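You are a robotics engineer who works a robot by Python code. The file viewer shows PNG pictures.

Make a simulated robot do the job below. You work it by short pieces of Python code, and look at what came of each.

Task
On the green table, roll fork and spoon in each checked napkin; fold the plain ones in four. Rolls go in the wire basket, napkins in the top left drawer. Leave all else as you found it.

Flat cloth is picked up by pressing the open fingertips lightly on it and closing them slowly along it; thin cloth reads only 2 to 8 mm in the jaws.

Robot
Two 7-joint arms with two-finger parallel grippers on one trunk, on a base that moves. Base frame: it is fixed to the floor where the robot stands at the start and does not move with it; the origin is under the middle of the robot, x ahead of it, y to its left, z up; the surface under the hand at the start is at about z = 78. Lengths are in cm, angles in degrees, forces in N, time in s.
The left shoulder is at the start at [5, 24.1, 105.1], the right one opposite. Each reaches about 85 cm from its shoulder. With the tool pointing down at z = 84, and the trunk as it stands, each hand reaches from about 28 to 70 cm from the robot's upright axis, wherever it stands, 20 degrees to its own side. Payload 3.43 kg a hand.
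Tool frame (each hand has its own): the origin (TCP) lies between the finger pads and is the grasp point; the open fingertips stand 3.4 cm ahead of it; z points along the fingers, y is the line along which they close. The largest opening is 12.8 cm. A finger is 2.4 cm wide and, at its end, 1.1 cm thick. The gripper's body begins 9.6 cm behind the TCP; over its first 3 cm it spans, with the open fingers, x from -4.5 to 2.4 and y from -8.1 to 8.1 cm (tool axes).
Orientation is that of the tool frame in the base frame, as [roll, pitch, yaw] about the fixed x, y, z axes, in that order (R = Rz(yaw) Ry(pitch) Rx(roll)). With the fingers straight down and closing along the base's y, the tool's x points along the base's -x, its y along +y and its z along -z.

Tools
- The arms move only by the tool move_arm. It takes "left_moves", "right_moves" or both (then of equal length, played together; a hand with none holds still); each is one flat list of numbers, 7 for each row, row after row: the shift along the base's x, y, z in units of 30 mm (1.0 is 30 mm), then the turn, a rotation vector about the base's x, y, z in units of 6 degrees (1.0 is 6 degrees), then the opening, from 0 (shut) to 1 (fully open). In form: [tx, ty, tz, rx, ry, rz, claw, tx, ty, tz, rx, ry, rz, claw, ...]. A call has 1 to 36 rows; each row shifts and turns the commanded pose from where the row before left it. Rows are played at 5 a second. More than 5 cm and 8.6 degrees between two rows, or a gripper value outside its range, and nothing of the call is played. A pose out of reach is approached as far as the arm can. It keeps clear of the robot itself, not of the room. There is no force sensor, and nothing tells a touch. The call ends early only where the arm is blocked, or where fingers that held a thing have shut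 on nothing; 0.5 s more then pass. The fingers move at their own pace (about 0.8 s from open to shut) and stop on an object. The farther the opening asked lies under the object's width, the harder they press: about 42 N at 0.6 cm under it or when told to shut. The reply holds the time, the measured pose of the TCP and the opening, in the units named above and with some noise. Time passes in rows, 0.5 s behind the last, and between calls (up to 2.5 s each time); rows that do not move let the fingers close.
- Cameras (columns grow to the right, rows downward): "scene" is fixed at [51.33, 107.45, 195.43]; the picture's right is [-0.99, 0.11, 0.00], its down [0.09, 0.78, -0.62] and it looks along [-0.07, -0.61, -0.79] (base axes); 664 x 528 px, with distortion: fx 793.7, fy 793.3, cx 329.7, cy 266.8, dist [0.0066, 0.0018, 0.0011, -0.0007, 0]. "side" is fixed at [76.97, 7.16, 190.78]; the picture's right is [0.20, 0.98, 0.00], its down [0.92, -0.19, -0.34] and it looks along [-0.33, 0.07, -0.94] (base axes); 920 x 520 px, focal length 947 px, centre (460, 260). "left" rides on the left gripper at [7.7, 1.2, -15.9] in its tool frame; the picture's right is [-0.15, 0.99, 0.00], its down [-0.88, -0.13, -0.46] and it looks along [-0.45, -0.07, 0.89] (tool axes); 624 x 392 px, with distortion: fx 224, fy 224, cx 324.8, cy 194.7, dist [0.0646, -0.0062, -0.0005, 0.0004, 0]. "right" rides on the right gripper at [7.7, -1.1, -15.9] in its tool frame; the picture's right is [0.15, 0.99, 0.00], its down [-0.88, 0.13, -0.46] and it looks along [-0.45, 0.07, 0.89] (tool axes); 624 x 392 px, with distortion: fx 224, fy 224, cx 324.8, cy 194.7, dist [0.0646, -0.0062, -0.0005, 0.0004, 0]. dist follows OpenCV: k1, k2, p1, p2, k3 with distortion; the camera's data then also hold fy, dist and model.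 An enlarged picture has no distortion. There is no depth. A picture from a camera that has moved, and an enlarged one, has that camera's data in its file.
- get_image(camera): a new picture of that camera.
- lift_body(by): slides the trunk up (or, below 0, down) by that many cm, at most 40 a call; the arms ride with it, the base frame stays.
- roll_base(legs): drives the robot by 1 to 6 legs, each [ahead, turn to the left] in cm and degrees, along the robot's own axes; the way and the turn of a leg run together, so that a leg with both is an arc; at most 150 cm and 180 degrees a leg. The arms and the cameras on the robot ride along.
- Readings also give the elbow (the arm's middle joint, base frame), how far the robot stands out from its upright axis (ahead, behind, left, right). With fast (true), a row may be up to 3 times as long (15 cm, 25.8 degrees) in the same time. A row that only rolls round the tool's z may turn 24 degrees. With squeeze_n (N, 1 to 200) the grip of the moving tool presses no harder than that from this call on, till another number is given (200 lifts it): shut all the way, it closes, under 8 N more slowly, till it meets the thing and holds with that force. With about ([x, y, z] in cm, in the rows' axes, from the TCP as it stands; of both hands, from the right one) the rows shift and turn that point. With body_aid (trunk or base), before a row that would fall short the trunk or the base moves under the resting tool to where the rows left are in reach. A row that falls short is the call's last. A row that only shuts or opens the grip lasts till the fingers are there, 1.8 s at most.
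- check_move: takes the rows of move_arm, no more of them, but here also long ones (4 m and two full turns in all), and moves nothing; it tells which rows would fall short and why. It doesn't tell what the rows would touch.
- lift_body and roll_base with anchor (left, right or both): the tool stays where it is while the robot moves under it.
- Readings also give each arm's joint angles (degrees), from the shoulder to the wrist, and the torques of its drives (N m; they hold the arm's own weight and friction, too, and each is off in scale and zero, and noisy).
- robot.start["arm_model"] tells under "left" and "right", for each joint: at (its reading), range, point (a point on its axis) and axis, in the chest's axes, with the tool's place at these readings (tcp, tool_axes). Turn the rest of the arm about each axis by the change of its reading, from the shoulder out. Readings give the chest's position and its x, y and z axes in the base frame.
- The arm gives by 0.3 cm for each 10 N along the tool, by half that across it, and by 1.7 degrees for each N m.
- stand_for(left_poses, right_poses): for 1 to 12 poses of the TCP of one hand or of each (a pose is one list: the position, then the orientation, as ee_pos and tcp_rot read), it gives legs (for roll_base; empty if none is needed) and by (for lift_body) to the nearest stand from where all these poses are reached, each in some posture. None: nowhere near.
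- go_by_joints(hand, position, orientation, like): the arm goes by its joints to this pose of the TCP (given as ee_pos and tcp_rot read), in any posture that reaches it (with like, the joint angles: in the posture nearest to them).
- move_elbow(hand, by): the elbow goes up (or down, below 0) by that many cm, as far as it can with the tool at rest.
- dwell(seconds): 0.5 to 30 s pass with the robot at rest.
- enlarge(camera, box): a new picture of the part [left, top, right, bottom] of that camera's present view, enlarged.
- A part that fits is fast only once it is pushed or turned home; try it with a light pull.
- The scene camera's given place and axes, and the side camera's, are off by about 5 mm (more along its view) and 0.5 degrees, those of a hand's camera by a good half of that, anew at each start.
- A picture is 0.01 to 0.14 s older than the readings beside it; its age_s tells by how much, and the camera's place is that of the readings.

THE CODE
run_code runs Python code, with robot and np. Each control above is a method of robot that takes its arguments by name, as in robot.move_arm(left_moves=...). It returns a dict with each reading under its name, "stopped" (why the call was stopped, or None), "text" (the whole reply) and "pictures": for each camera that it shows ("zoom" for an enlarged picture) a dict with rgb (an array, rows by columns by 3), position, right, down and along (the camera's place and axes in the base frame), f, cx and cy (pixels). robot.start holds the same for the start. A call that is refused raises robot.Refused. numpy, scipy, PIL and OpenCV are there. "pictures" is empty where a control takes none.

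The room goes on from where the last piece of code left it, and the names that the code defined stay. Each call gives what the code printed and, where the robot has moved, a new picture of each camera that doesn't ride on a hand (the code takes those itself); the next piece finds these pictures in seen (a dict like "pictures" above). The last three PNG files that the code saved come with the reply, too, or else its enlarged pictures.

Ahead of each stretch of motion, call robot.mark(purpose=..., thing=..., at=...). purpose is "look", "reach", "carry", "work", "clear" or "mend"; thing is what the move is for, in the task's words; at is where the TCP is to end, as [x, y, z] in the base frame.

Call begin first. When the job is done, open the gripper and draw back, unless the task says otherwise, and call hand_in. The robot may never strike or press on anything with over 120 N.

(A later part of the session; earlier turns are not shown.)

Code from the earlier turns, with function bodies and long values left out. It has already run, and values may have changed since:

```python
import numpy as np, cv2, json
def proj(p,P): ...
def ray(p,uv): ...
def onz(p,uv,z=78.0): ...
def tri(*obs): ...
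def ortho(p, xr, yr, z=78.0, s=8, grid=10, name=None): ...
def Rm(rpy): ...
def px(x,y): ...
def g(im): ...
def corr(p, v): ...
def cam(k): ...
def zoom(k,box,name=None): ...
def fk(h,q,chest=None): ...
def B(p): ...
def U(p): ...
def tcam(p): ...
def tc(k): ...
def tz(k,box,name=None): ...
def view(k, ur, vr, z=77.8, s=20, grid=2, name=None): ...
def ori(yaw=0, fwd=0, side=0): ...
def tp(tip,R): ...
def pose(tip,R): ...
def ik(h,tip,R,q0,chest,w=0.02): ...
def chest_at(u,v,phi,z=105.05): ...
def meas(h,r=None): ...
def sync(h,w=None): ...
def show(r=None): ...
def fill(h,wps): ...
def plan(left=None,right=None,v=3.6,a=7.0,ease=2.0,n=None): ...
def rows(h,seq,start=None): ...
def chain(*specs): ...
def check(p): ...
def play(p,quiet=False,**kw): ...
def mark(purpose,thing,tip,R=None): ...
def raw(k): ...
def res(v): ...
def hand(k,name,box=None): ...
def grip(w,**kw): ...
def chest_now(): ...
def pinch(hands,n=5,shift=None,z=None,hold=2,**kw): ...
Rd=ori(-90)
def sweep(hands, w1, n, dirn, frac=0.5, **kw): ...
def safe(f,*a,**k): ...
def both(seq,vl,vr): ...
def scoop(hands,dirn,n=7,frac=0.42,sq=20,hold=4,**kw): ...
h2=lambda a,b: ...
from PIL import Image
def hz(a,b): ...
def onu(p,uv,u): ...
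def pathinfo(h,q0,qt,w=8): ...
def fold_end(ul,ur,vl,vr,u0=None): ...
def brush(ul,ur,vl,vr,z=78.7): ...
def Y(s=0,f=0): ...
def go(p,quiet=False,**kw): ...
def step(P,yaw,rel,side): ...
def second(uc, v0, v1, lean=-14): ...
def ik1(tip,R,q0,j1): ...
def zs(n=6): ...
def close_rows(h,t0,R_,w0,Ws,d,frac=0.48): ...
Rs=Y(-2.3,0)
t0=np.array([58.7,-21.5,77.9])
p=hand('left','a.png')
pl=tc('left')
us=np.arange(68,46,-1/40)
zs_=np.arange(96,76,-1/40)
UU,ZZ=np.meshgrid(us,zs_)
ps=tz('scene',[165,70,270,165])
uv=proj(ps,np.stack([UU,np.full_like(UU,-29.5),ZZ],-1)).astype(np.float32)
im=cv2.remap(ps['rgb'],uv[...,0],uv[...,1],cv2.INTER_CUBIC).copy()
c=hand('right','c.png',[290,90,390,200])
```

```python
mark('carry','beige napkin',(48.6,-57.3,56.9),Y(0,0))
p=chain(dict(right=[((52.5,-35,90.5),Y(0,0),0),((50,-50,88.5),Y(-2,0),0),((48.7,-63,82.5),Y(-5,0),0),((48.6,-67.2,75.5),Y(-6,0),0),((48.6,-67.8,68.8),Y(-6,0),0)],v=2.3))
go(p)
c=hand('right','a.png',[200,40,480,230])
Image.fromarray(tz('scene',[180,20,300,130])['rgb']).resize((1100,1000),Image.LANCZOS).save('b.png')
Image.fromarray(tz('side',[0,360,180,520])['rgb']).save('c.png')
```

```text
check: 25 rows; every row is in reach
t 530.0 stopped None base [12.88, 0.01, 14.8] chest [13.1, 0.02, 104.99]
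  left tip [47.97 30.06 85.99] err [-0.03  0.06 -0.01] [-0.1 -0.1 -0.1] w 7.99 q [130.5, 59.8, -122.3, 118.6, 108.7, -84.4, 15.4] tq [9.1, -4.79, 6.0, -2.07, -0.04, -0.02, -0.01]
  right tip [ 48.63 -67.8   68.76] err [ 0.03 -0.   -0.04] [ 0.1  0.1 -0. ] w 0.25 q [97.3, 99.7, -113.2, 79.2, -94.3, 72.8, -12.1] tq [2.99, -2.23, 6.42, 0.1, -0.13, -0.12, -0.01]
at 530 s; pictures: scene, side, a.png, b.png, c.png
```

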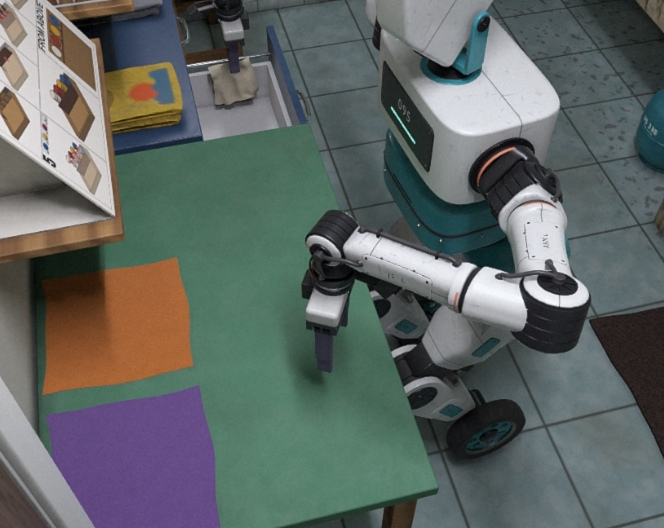

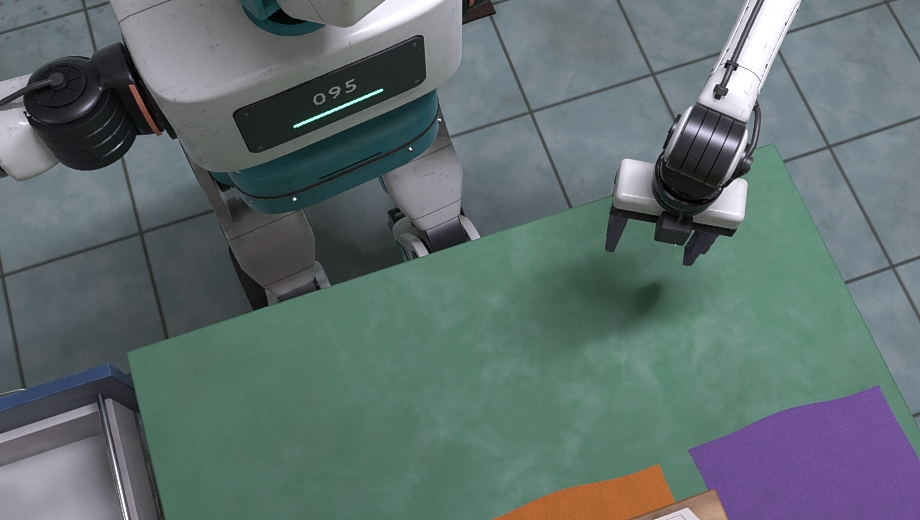

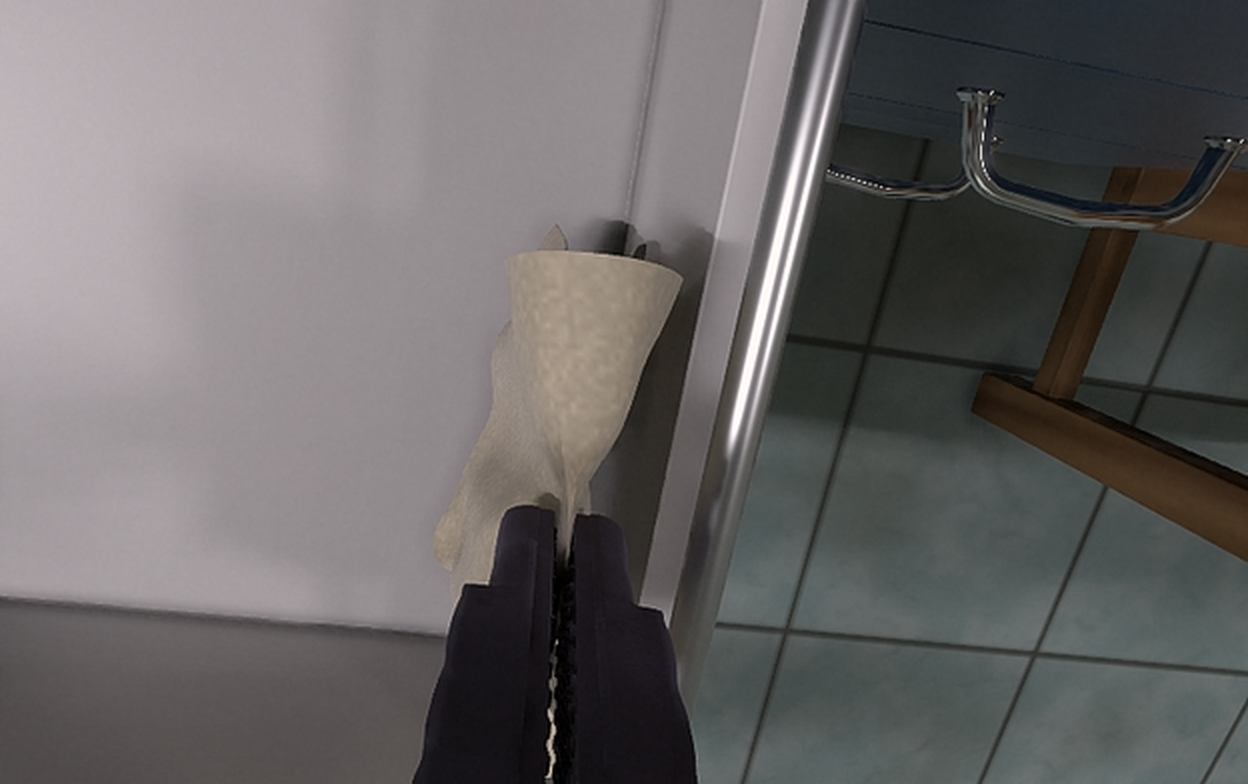

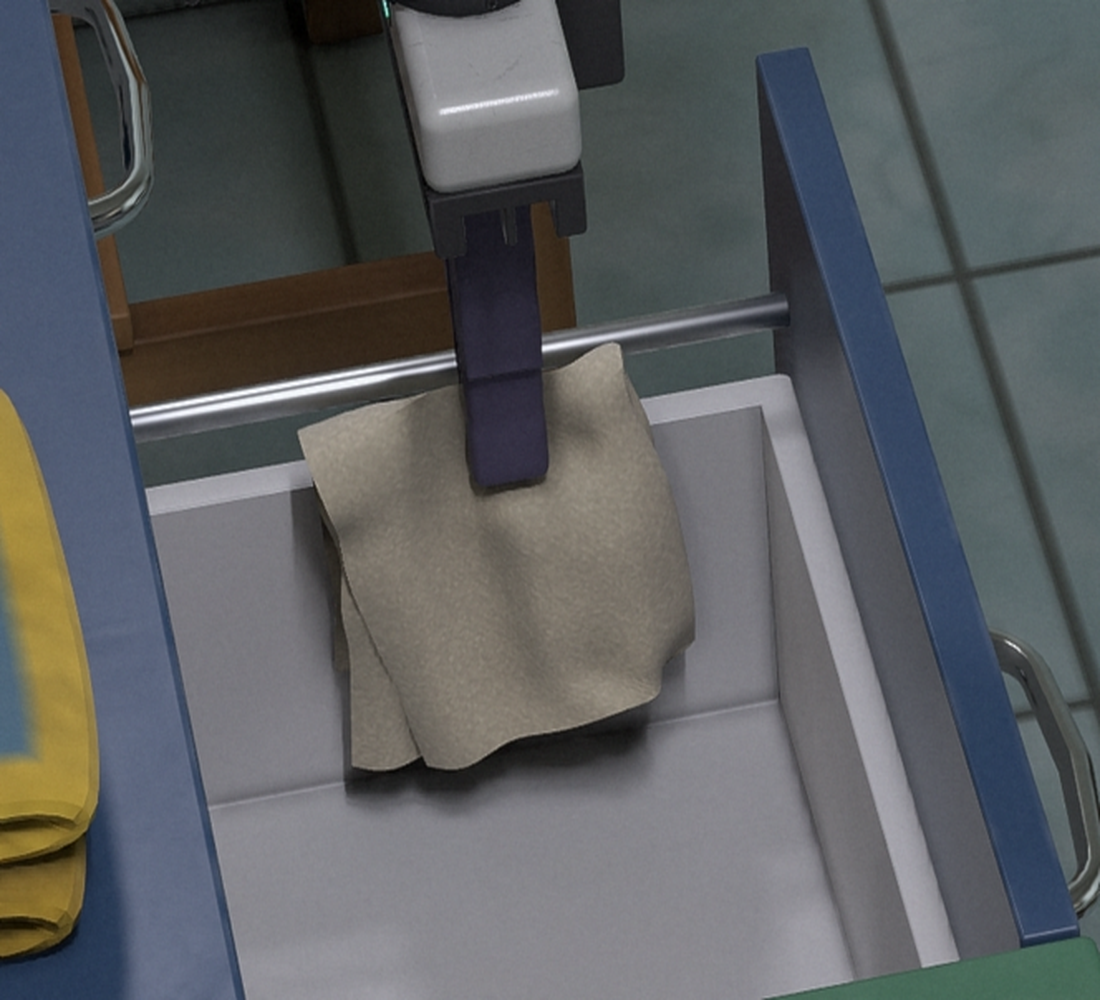

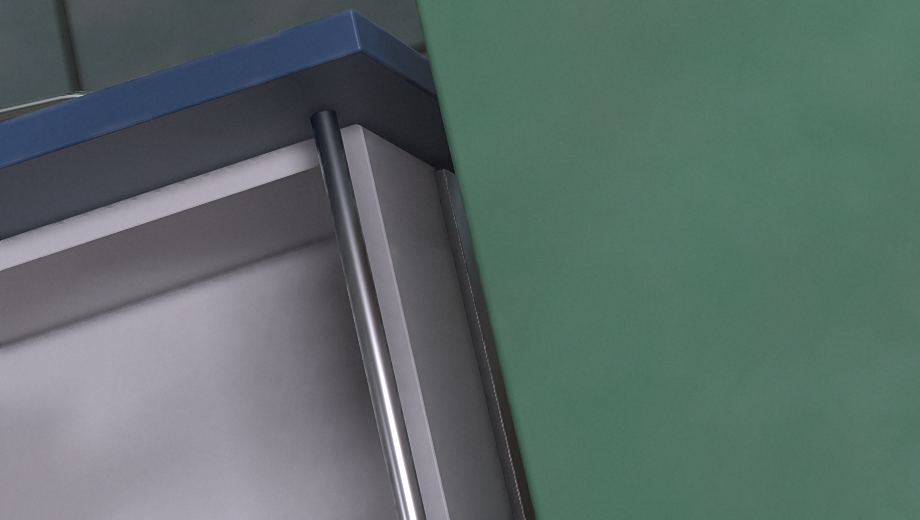

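```python
p=chain(dict(right=[((48.6,-66.7,66.6),Y(-6,0),0),((48.6,-63.6,64.7),Y(-6,0),0),((48.6,-60.4,61.5),Y(-6,0),0)],v=1.1))
go(p)
c=hand('right','a.png',[200,40,480,230])
Image.fromarray(tz('scene',[190,50,290,135])['rgb']).resize((1100,935),Image.LANCZOS).save('b.png')
```

```text
check: 12 rows; every row is in reach
t 532.7 stopped None base [12.88, 0.01, 14.8] chest [13.1, 0.02, 104.89]
  left tip [47.97 30.05 85.99] err [-0.03  0.05 -0.01] [-0.1 -0.1 -0.1] w 7.99 q [130.6, 59.8, -122.3, 118.6, 108.8, -84.5, 15.4] tq [8.97, -4.28, 5.94, -1.92, -0.06, 0.01, -0.02]
  right tip [ 48.59 -60.44  61.48] err [-0.01 -0.04 -0.02] [-0.   0.1  0.1] w 0.25 q [92.9, 96.1, -123.7, 90.2, -97.5, 59.6, 4.6] tq [3.94, -0.37, 6.13, 0.26, -0.11, -0.04, -0.02]
at 533 s; pictures: scene, side, a.png, b.png
```

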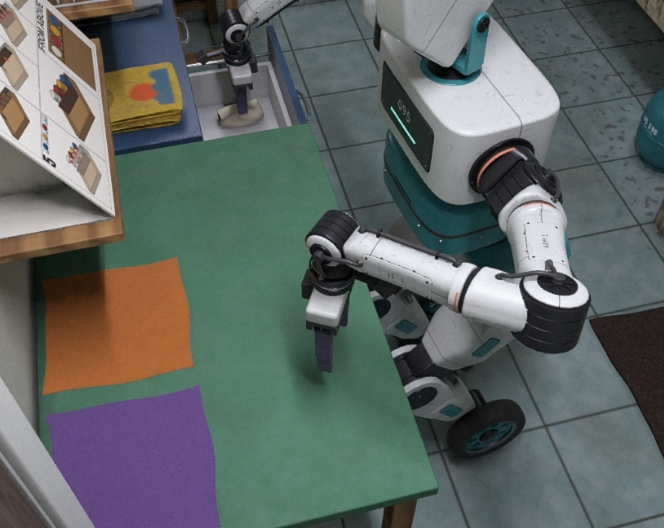

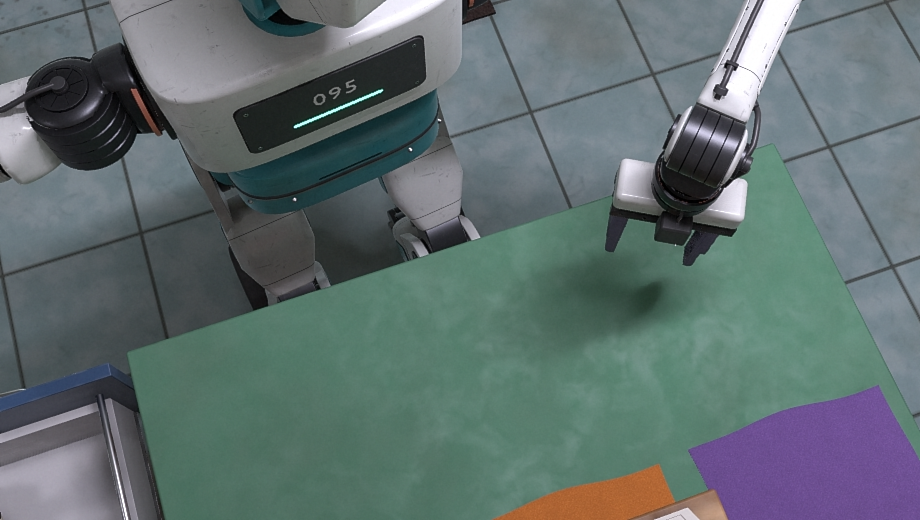

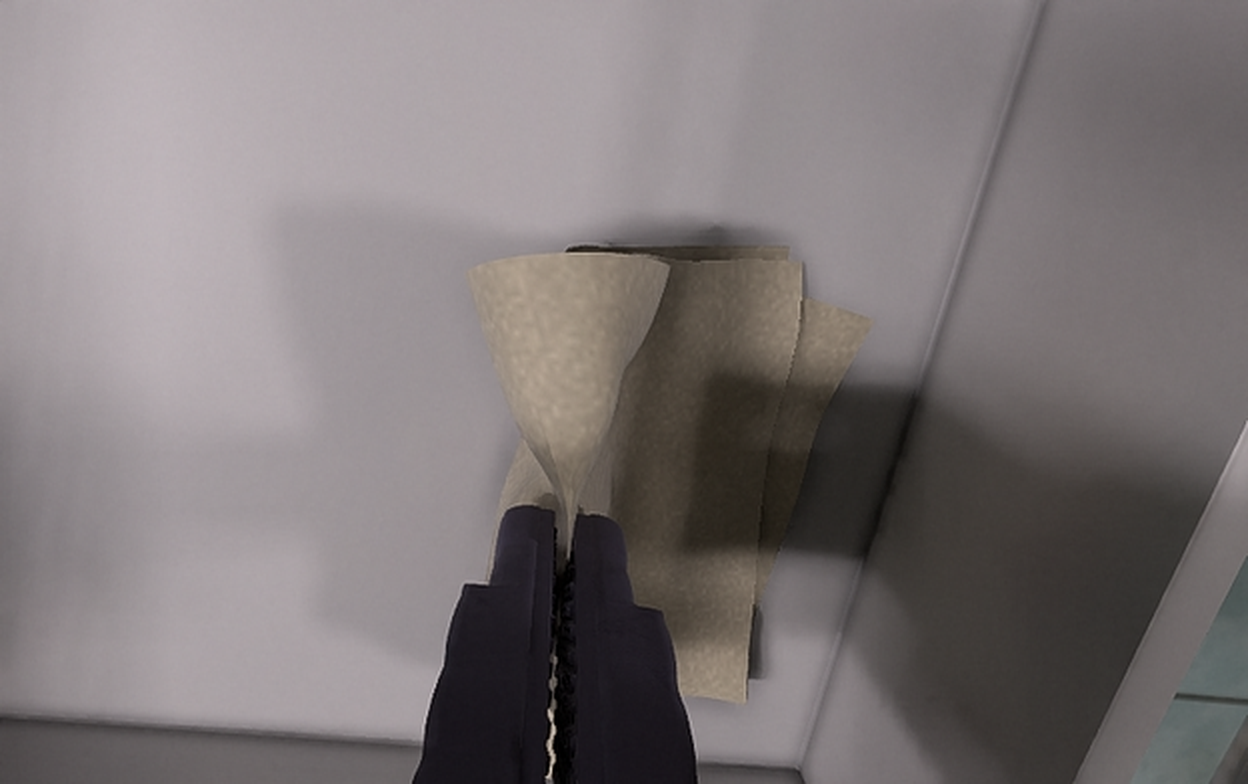

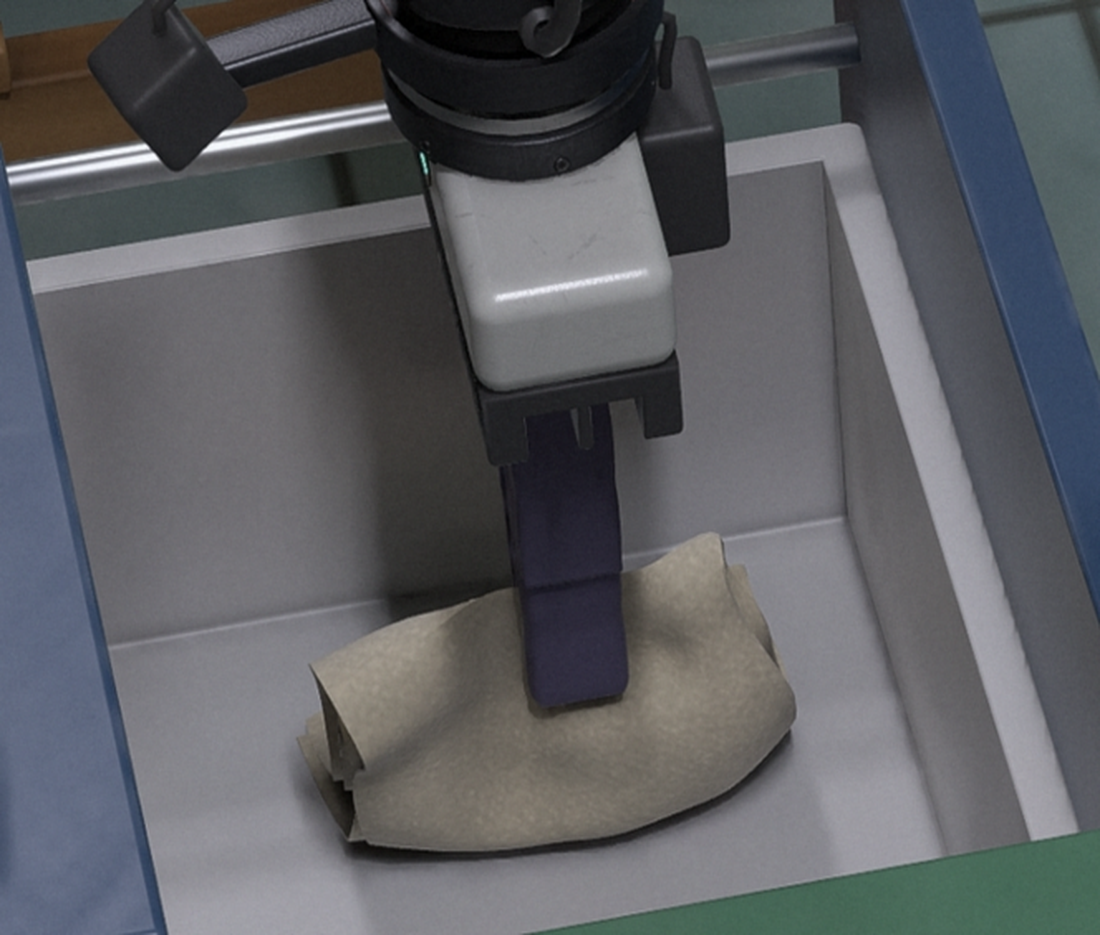

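```python
p=chain(dict(right=[((48.6,-58.1,58.8),Y(-5,0),0),((48.6,-57.0,57.2),Y(-4,0),0)],v=1.1))
go(p)
c=hand('right','a.png',[200,40,480,230])
Image.fromarray(tz('scene',[190,60,290,145])['rgb']).resize((1100,935),Image.LANCZOS).save('b.png')
b=view('right',(39,60),(-72,-48),z=55.9,s=40,name='c.png')
```

```text
check: 7 rows; every row is in reach
t 534.6 stopped None base [12.88, 0.01, 14.8] chest [13.09, 0.03, 104.9]
  left tip [47.96 30.07 85.98] err [-0.04  0.07 -0.02] [-0.1 -0.1 -0.1] w 7.99 q [130.6, 59.8, -122.3, 118.6, 108.8, -84.5, 15.4] tq [8.92, -4.45, 6.08, -1.81, -0.07, -0.06, -0.05]
  right tip [ 48.64 -57.01  57.25] err [ 0.04 -0.01  0.05] [ 0.1 -0.3  0.1] w 0.25 q [87.7, 90.7, -128.1, 90.4, -95.5, 49.8, 9.9] tq [3.68, 0.95, 4.84, 0.35, -0.05, -0.01, 0.03]
at 535 s; pictures: scene, side, a.png, b.png, c.png
```

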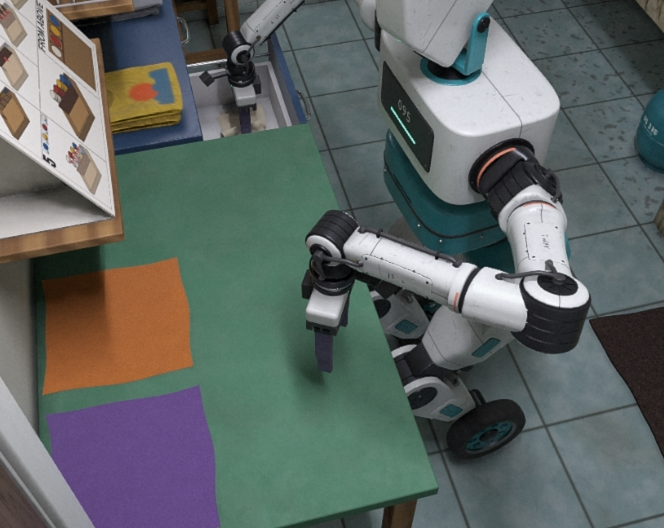

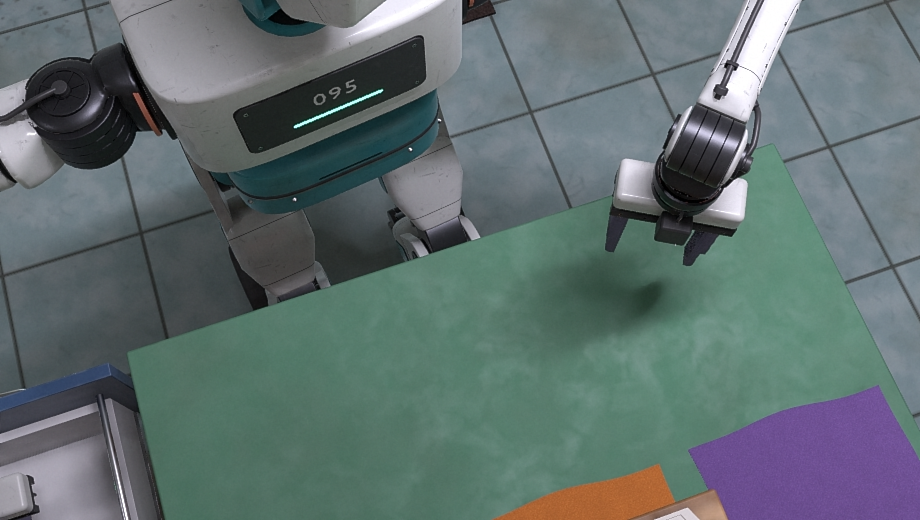

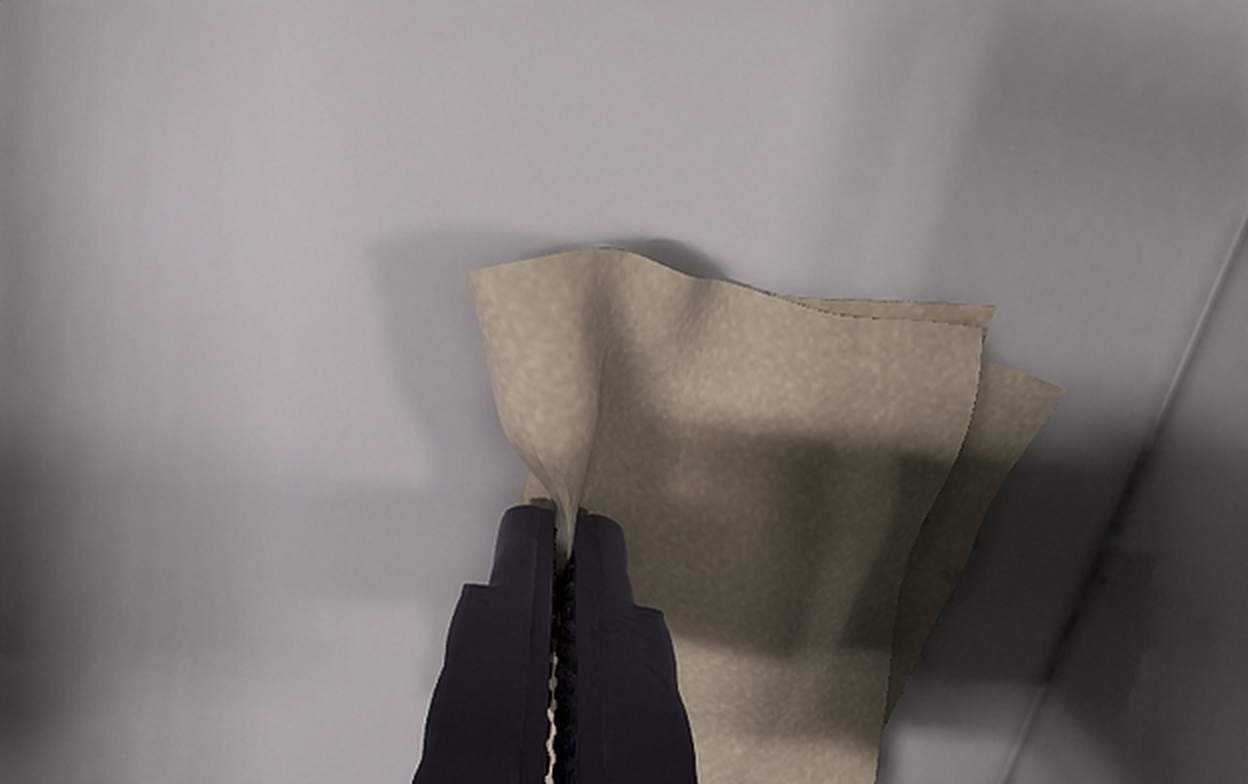

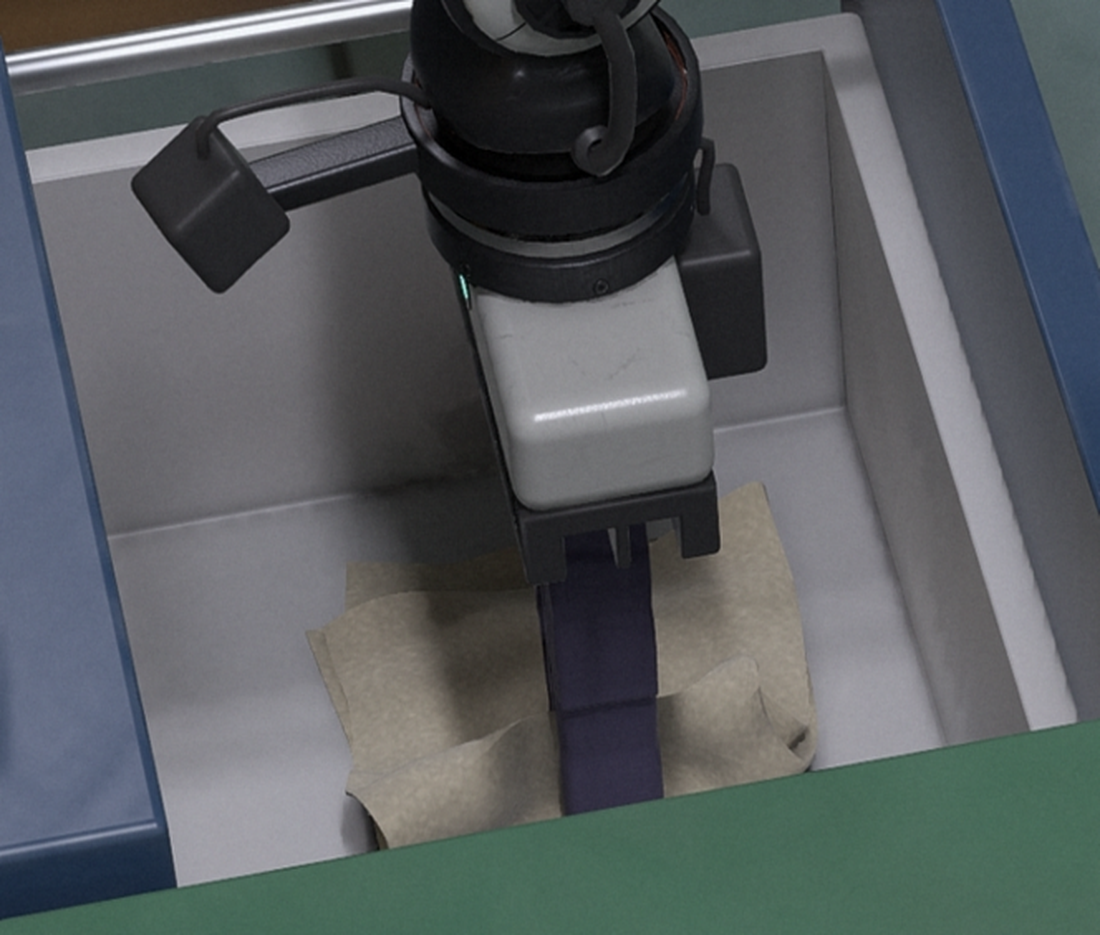

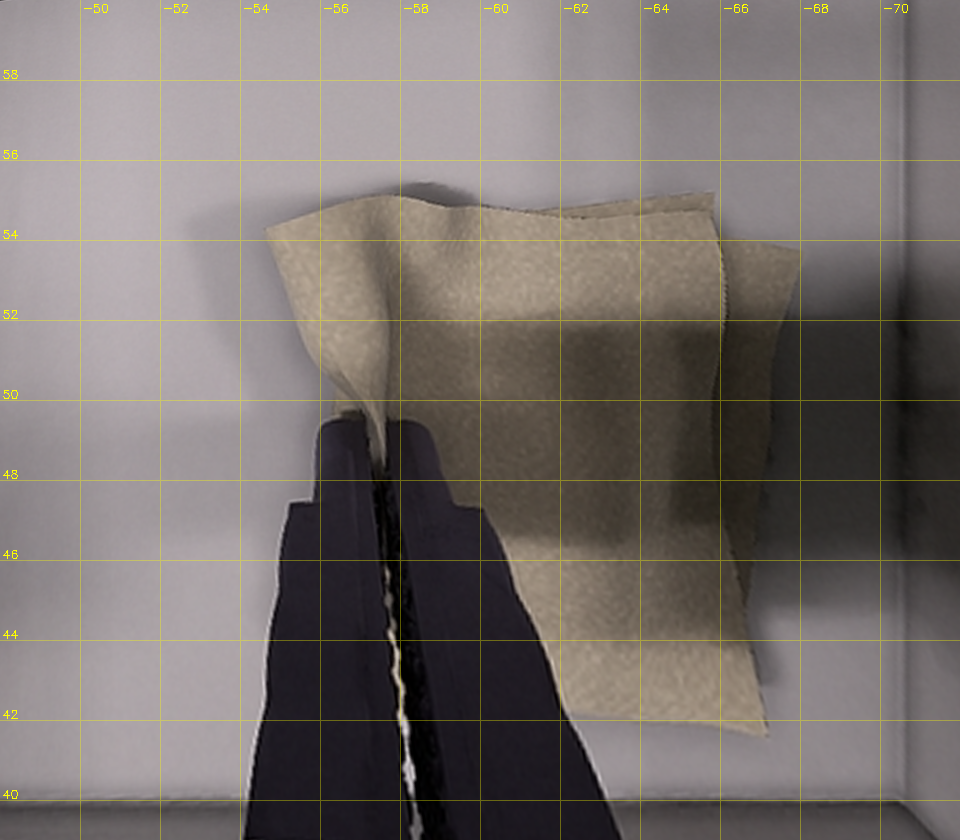

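```python
mark('clear','beige napkin',(48.6,-53.6,62),Y(0,0))
p=chain(dict(right=[((48.6,-57.0,57.2),Y(-3,0),2.8)],n=1),
        dict(right=[((48.6,-56.4,57.15),Y(-2,0),2.8)],n=3),
        dict(right=[((48.6,-53.6,57.1),Y(0,0),2.8)],n=4),
        dict(right=[((48.6,-53.4,62),Y(0,0),2.8)],n=4))
go(p)
c=hand('right','a.png',[240,60,480,220])
Image.fromarray(tz('scene',[190,60,290,145])['rgb']).resize((1100,935),Image.LANCZOS).save('b.png')
b=view('right',(39,60),(-72,-48),z=55.9,s=40,name='c.png')
```

```text
check: 12 rows; every row is in reach
t 537.3 stopped None base [12.88, 0.01, 14.8] chest [13.09, 0.03, 104.89]
  left tip [47.97 30.06 85.99] err [-0.03  0.06 -0.01] [-0.1 -0.1 -0.1] w 7.99 q [130.6, 59.8, -122.3, 118.6, 108.8, -84.5, 15.4] tq [9.1, -4.46, 5.8, -1.99, -0.04, -0.06, 0.0]
  right tip [ 48.62 -53.49  61.99] err [ 0.02 -0.09 -0.01] [-0.1 -0.2 -0. ] w 2.77 q [90.0, 96.6, -119.9, 98.9, -95.2, 60.4, 10.4] tq [4.31, 0.12, 6.1, 0.49, 0.08, 0.02, -0.06]
at 537 s; pictures: scene, side, a.png, b.png, c.png
```

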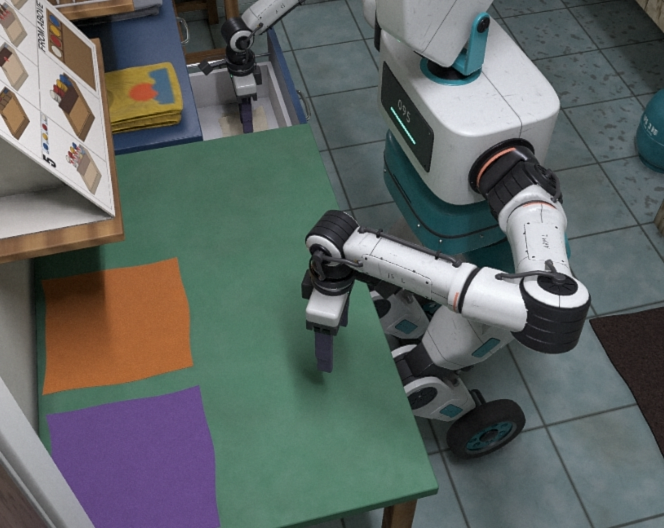

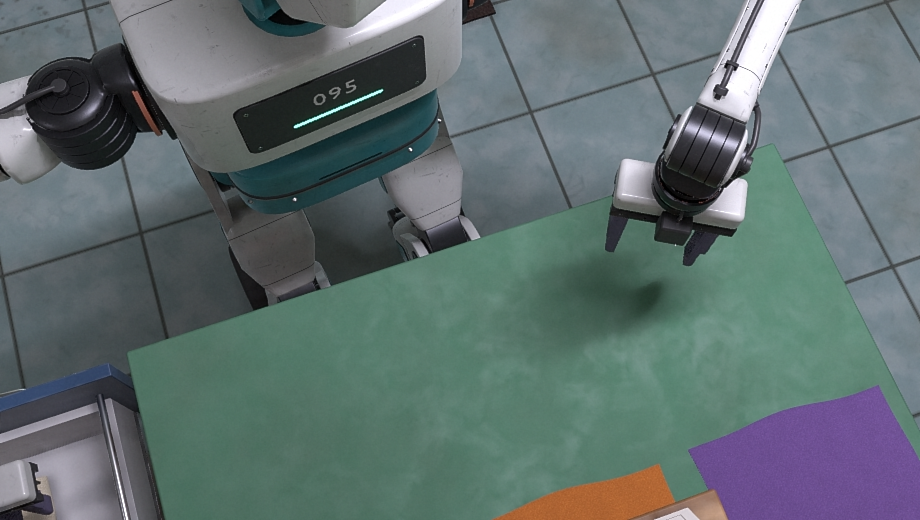

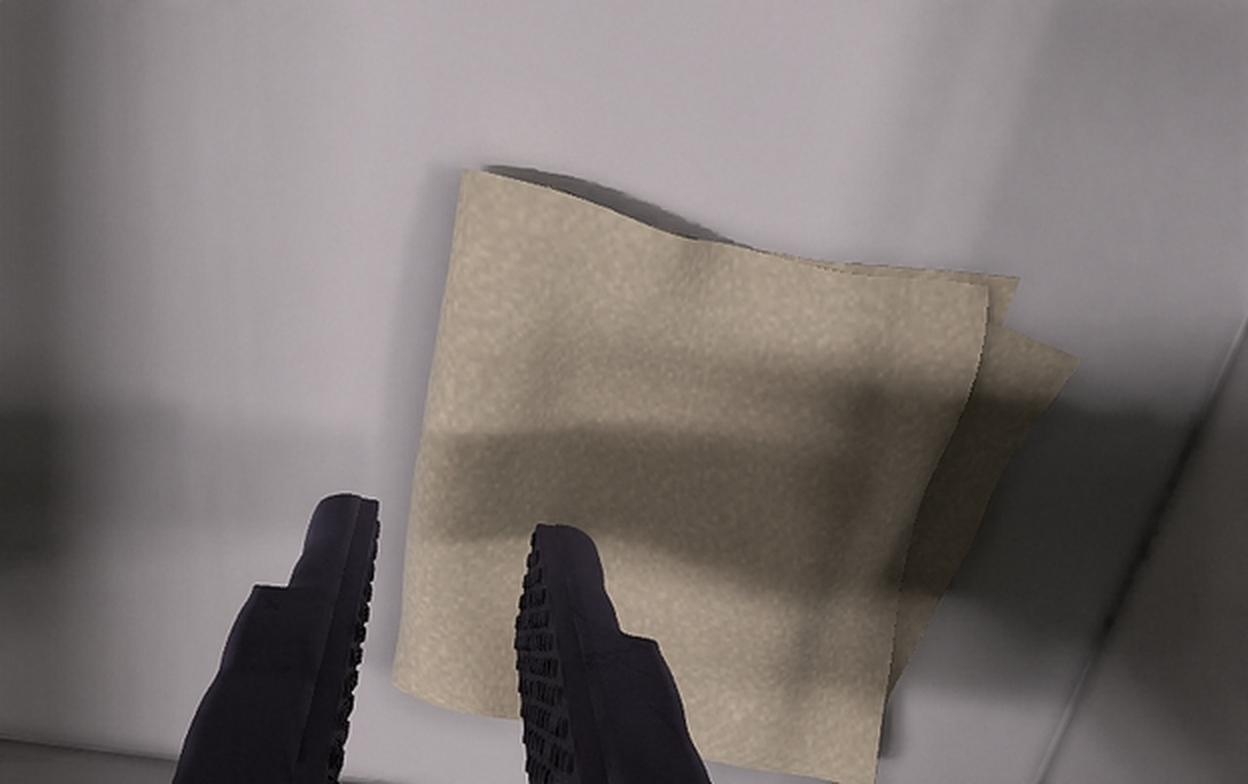

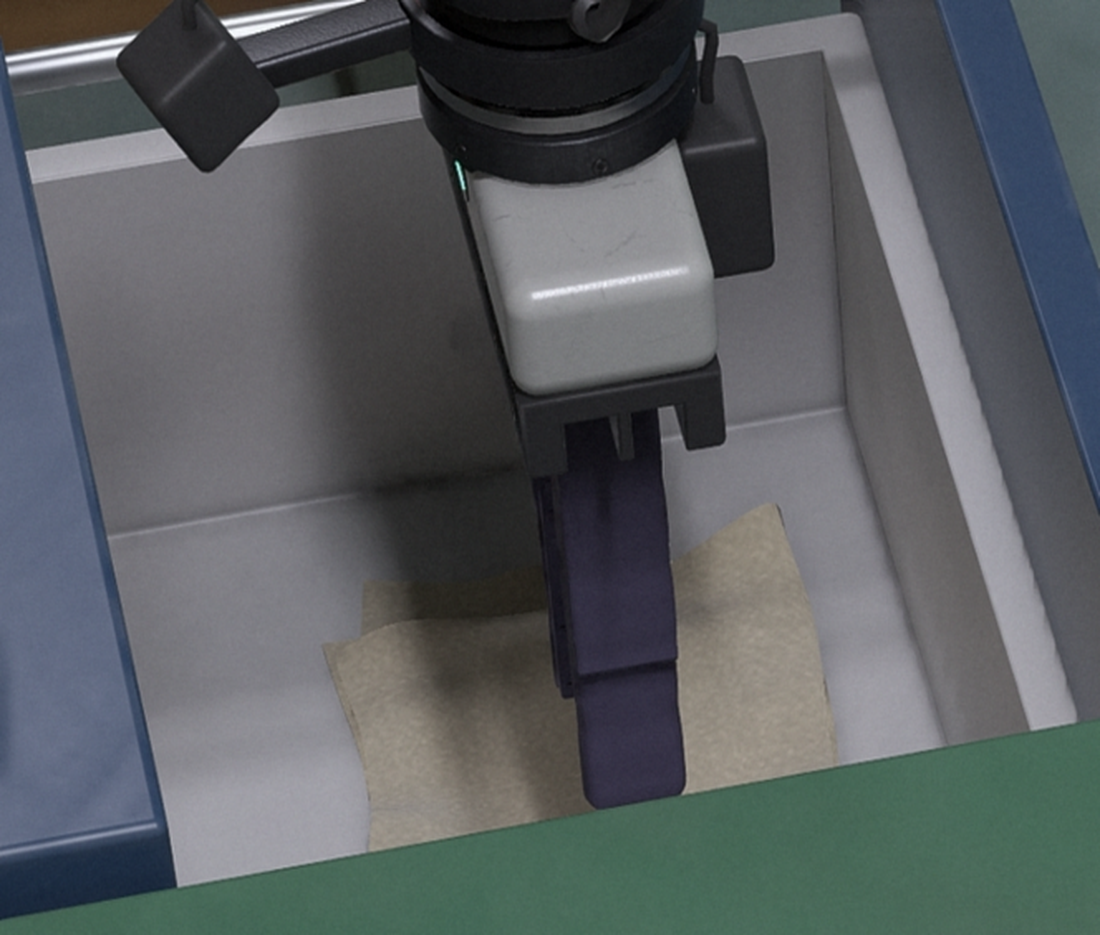

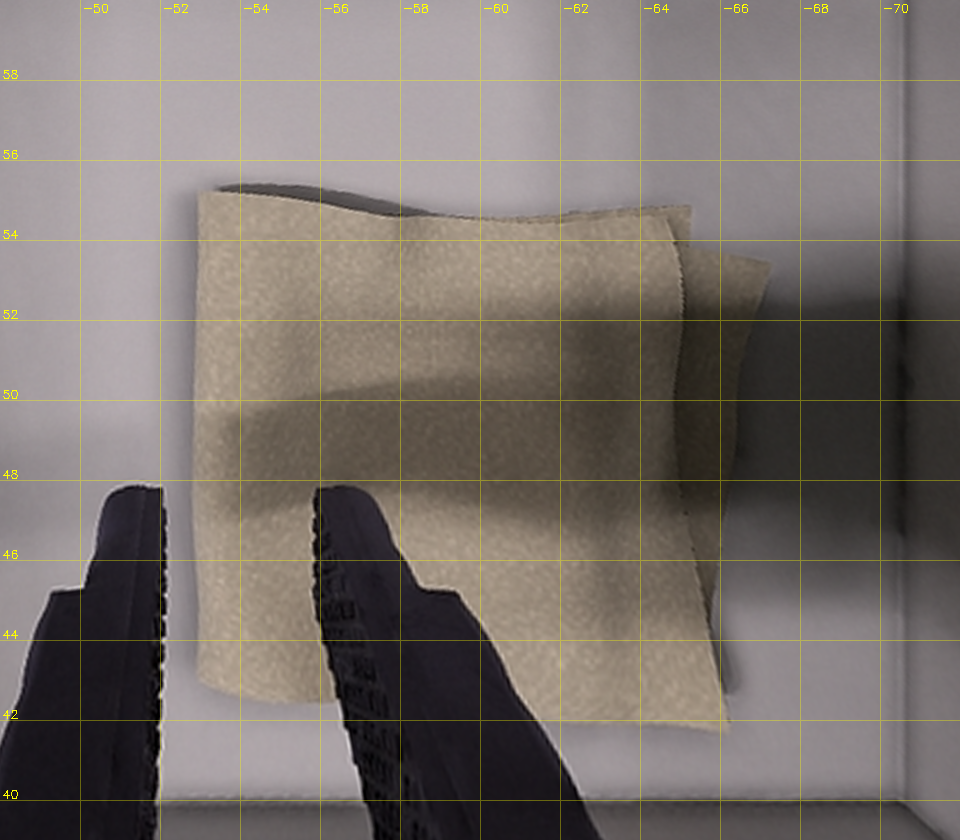

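```python
a=view('scene',(62,100),(-8,56),s=18,name='a.png')
```

```text
at 537 s; pictures: a.png
```

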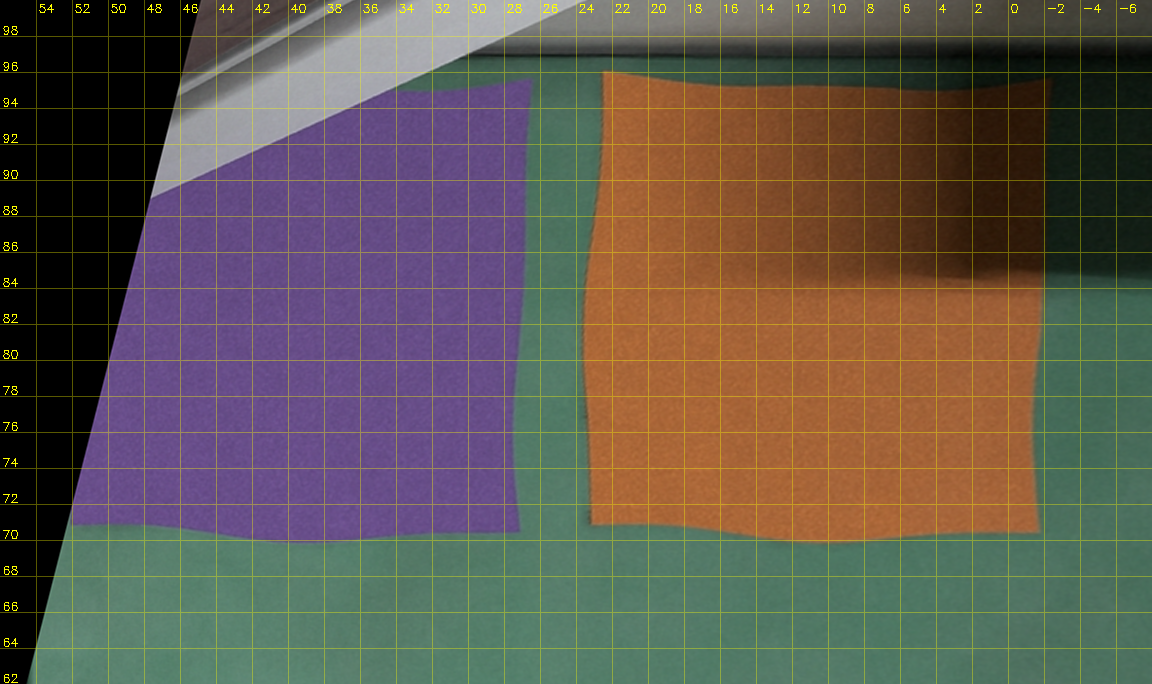

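```python
R10=ori(0,10)
mark('reach','orange napkin',(73.6,10.6,78.2),R10)
p=chain(dict(left=[((54,25,85.5),ori(-20,3),10),((66,15,84),ori(-6,8),12.6),((72.8,11,81.3),R10,12.6),((73.6,10.6,79.0),R10,12.6)],
             right=[((48.6,-54,70),Y(0,0),3.2),((50,-50,83),Y(0,0),4),((55,-33,86),ori(-160),4.4),((58,-24,85),ori(-130),4.4)]),
        dict(left=[((73.6,10.6,78.2),R10,12.6)],right=[((59,-21,84.5),ori(-118),4.4)],n=3))
go(p,quiet=True)
mark('work','orange napkin',(65.4,10.6,78.2),R10)
go(chain(dict(left=[((65.4,10.6,78.2),R10,12.6)],right=[((62,-13,83.5),Rd,4.4)],n=10)))
a=view('scene',(56,96),(-8,30),s=24,name='a.png')
b=view('left',(56,80),(-8,30),s=24,name='b.png')
```

```text
check: 21 rows; every row is in reach
check: 10 rows; every row is in reach
t 544.2 stopped None base [12.88, 0.01, 14.8] chest [13.09, 0.02, 105.06]
  left tip [65.38 10.66 78.3 ] err [-0.02  0.06  0.1 ] [ 0.1 -0.3 -0.3] w 12.53 q [111.5, 15.3, -120.6, 87.0, 104.2, -62.6, 58.4] tq [12.68, 0.49, 5.17, -1.48, 0.33, -0.23, 0.01]
  right tip [ 62.01 -13.07  83.46] err [ 0.01 -0.07 -0.04] [-0.1  0.  -0.1] w 4.36 q [96.3, 38.0, -88.7, 97.2, -84.4, 94.6, -23.7] tq [13.58, -0.06, 6.82, 0.17, -0.06, -0.1, 0.0]
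at 544 s; pictures: scene, side, a.png, b.png
```

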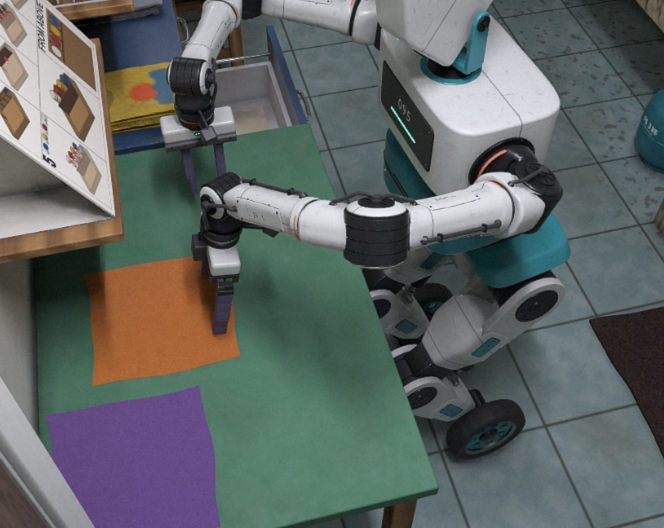

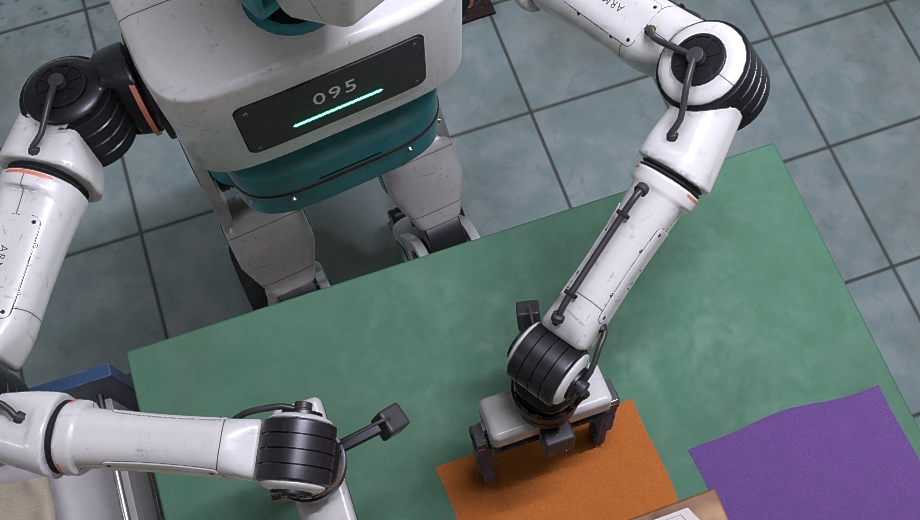

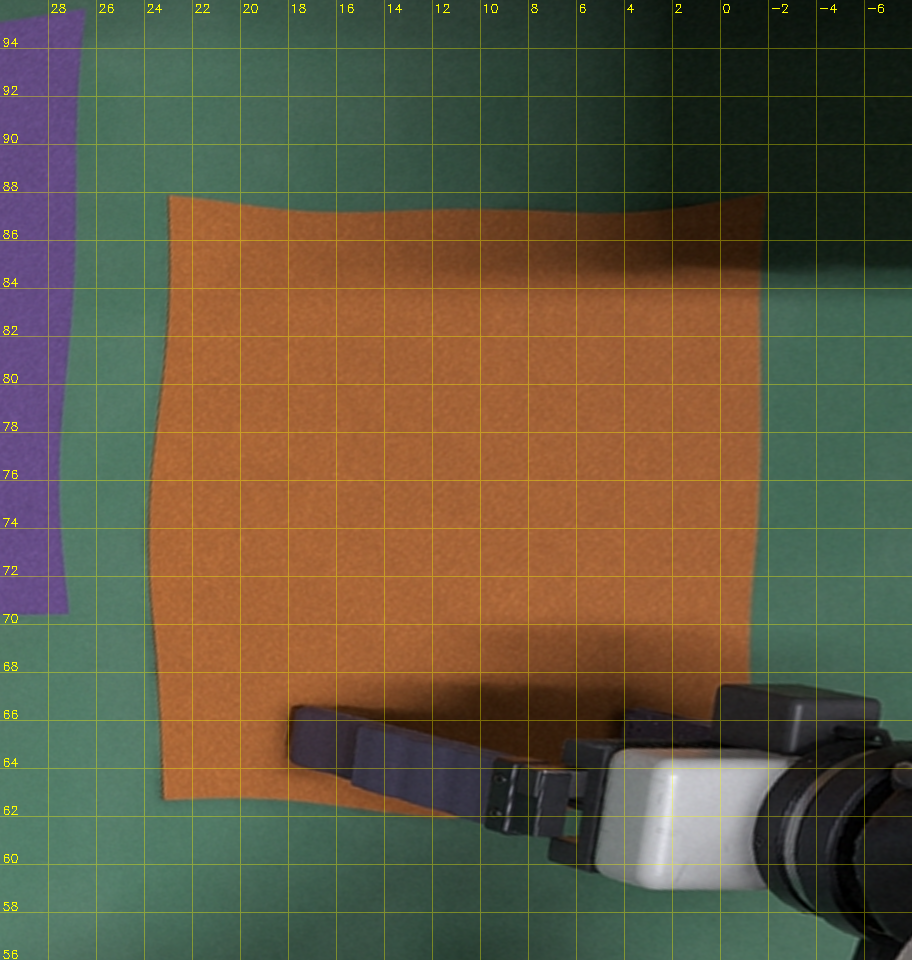

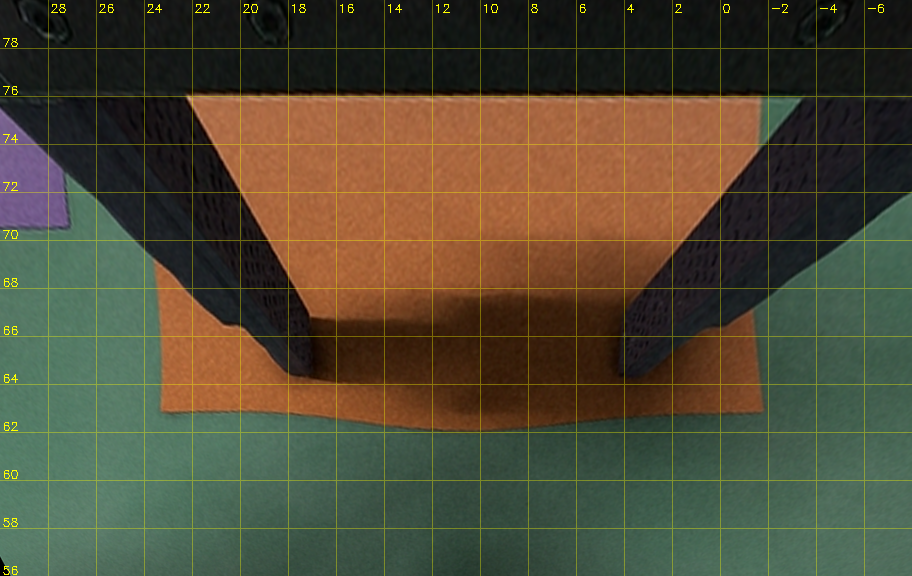

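```python
mark('reach','orange napkin',(64.55,21.2,77.9),Rd)
p=chain(dict(left=[((65.2,11.5,80.3),ori(-6,8),12),((64.8,17.5,81.8),ori(-45,4),8),((64.55,21.1,80.4),ori(-86,0),4.4),((64.55,21.2,78.7),Rd,4.4)],
             right=[((62.3,-12.3,83.4),Rd,4.4),((63.6,-6,82.5),Rd,4.4),((64.5,0,80.4),Rd,4.4),((64.55,0.3,78.7),Rd,4.4)]),
        dict(left=[((64.55,21.2,77.9),Rd,4.4)],right=[((64.55,0.3,77.9),Rd,4.4)],n=3))
go(p)
scoop(['left','right'],np.array([1.,0,0]),sq=25)
a=hand('left','a.png',[200,60,440,220]); b=hand('right','b.png',[200,60,440,220])
```

```text
check: 18 rows; every row is in reach
t 548.0 stopped None base [12.88, 0.01, 14.8] chest [13.05, 0.01, 104.95]
  left tip [64.51 21.23 78.11] err [-0.04  0.03  0.21] [-0.2  0.  -0.1] w 4.43 q [104.9, 27.9, -113.6, 79.5, 106.5, -76.6, -50.0] tq [13.62, -1.17, 5.85, -0.94, 0.08, 0.05, 0.05]
  right tip [64.53  0.26 78.14] err [-0.02 -0.04  0.24] [-0.1 -0.1 -0.2] w 4.36 q [91.1, 13.7, -91.3, 75.7, -88.9, 89.3, -21.1] tq [13.69, -0.78, 5.4, 0.22, -0.04, -0.29, 0.01]
t 550.5 stopped None base [12.88, 0.01, 14.8] chest [13.03, -0.0, 104.94]
  left tip [66.14 21.24 78.1 ] err [-0.25  0.04  0.14] [-0.1  0.3 -0.3] w 0.22 q [103.4, 25.4, -112.7, 73.5, 107.0, -77.9, -53.1] tq [14.33, 0.02, 5.52, -2.13, -0.45, 0.24, -0.02]
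  right tip [66.25  0.28 78.15] err [-0.14 -0.02  0.19] [0.1 0.3 0.3] w 0.22 q [90.9, 12.0, -91.1, 70.0, -88.5, 89.5, -25.6] tq [14.87, 0.51, 5.29, -0.26, -0.43, -0.22, -0.02]
at 551 s; pictures: scene, side, a.png, b.png
```

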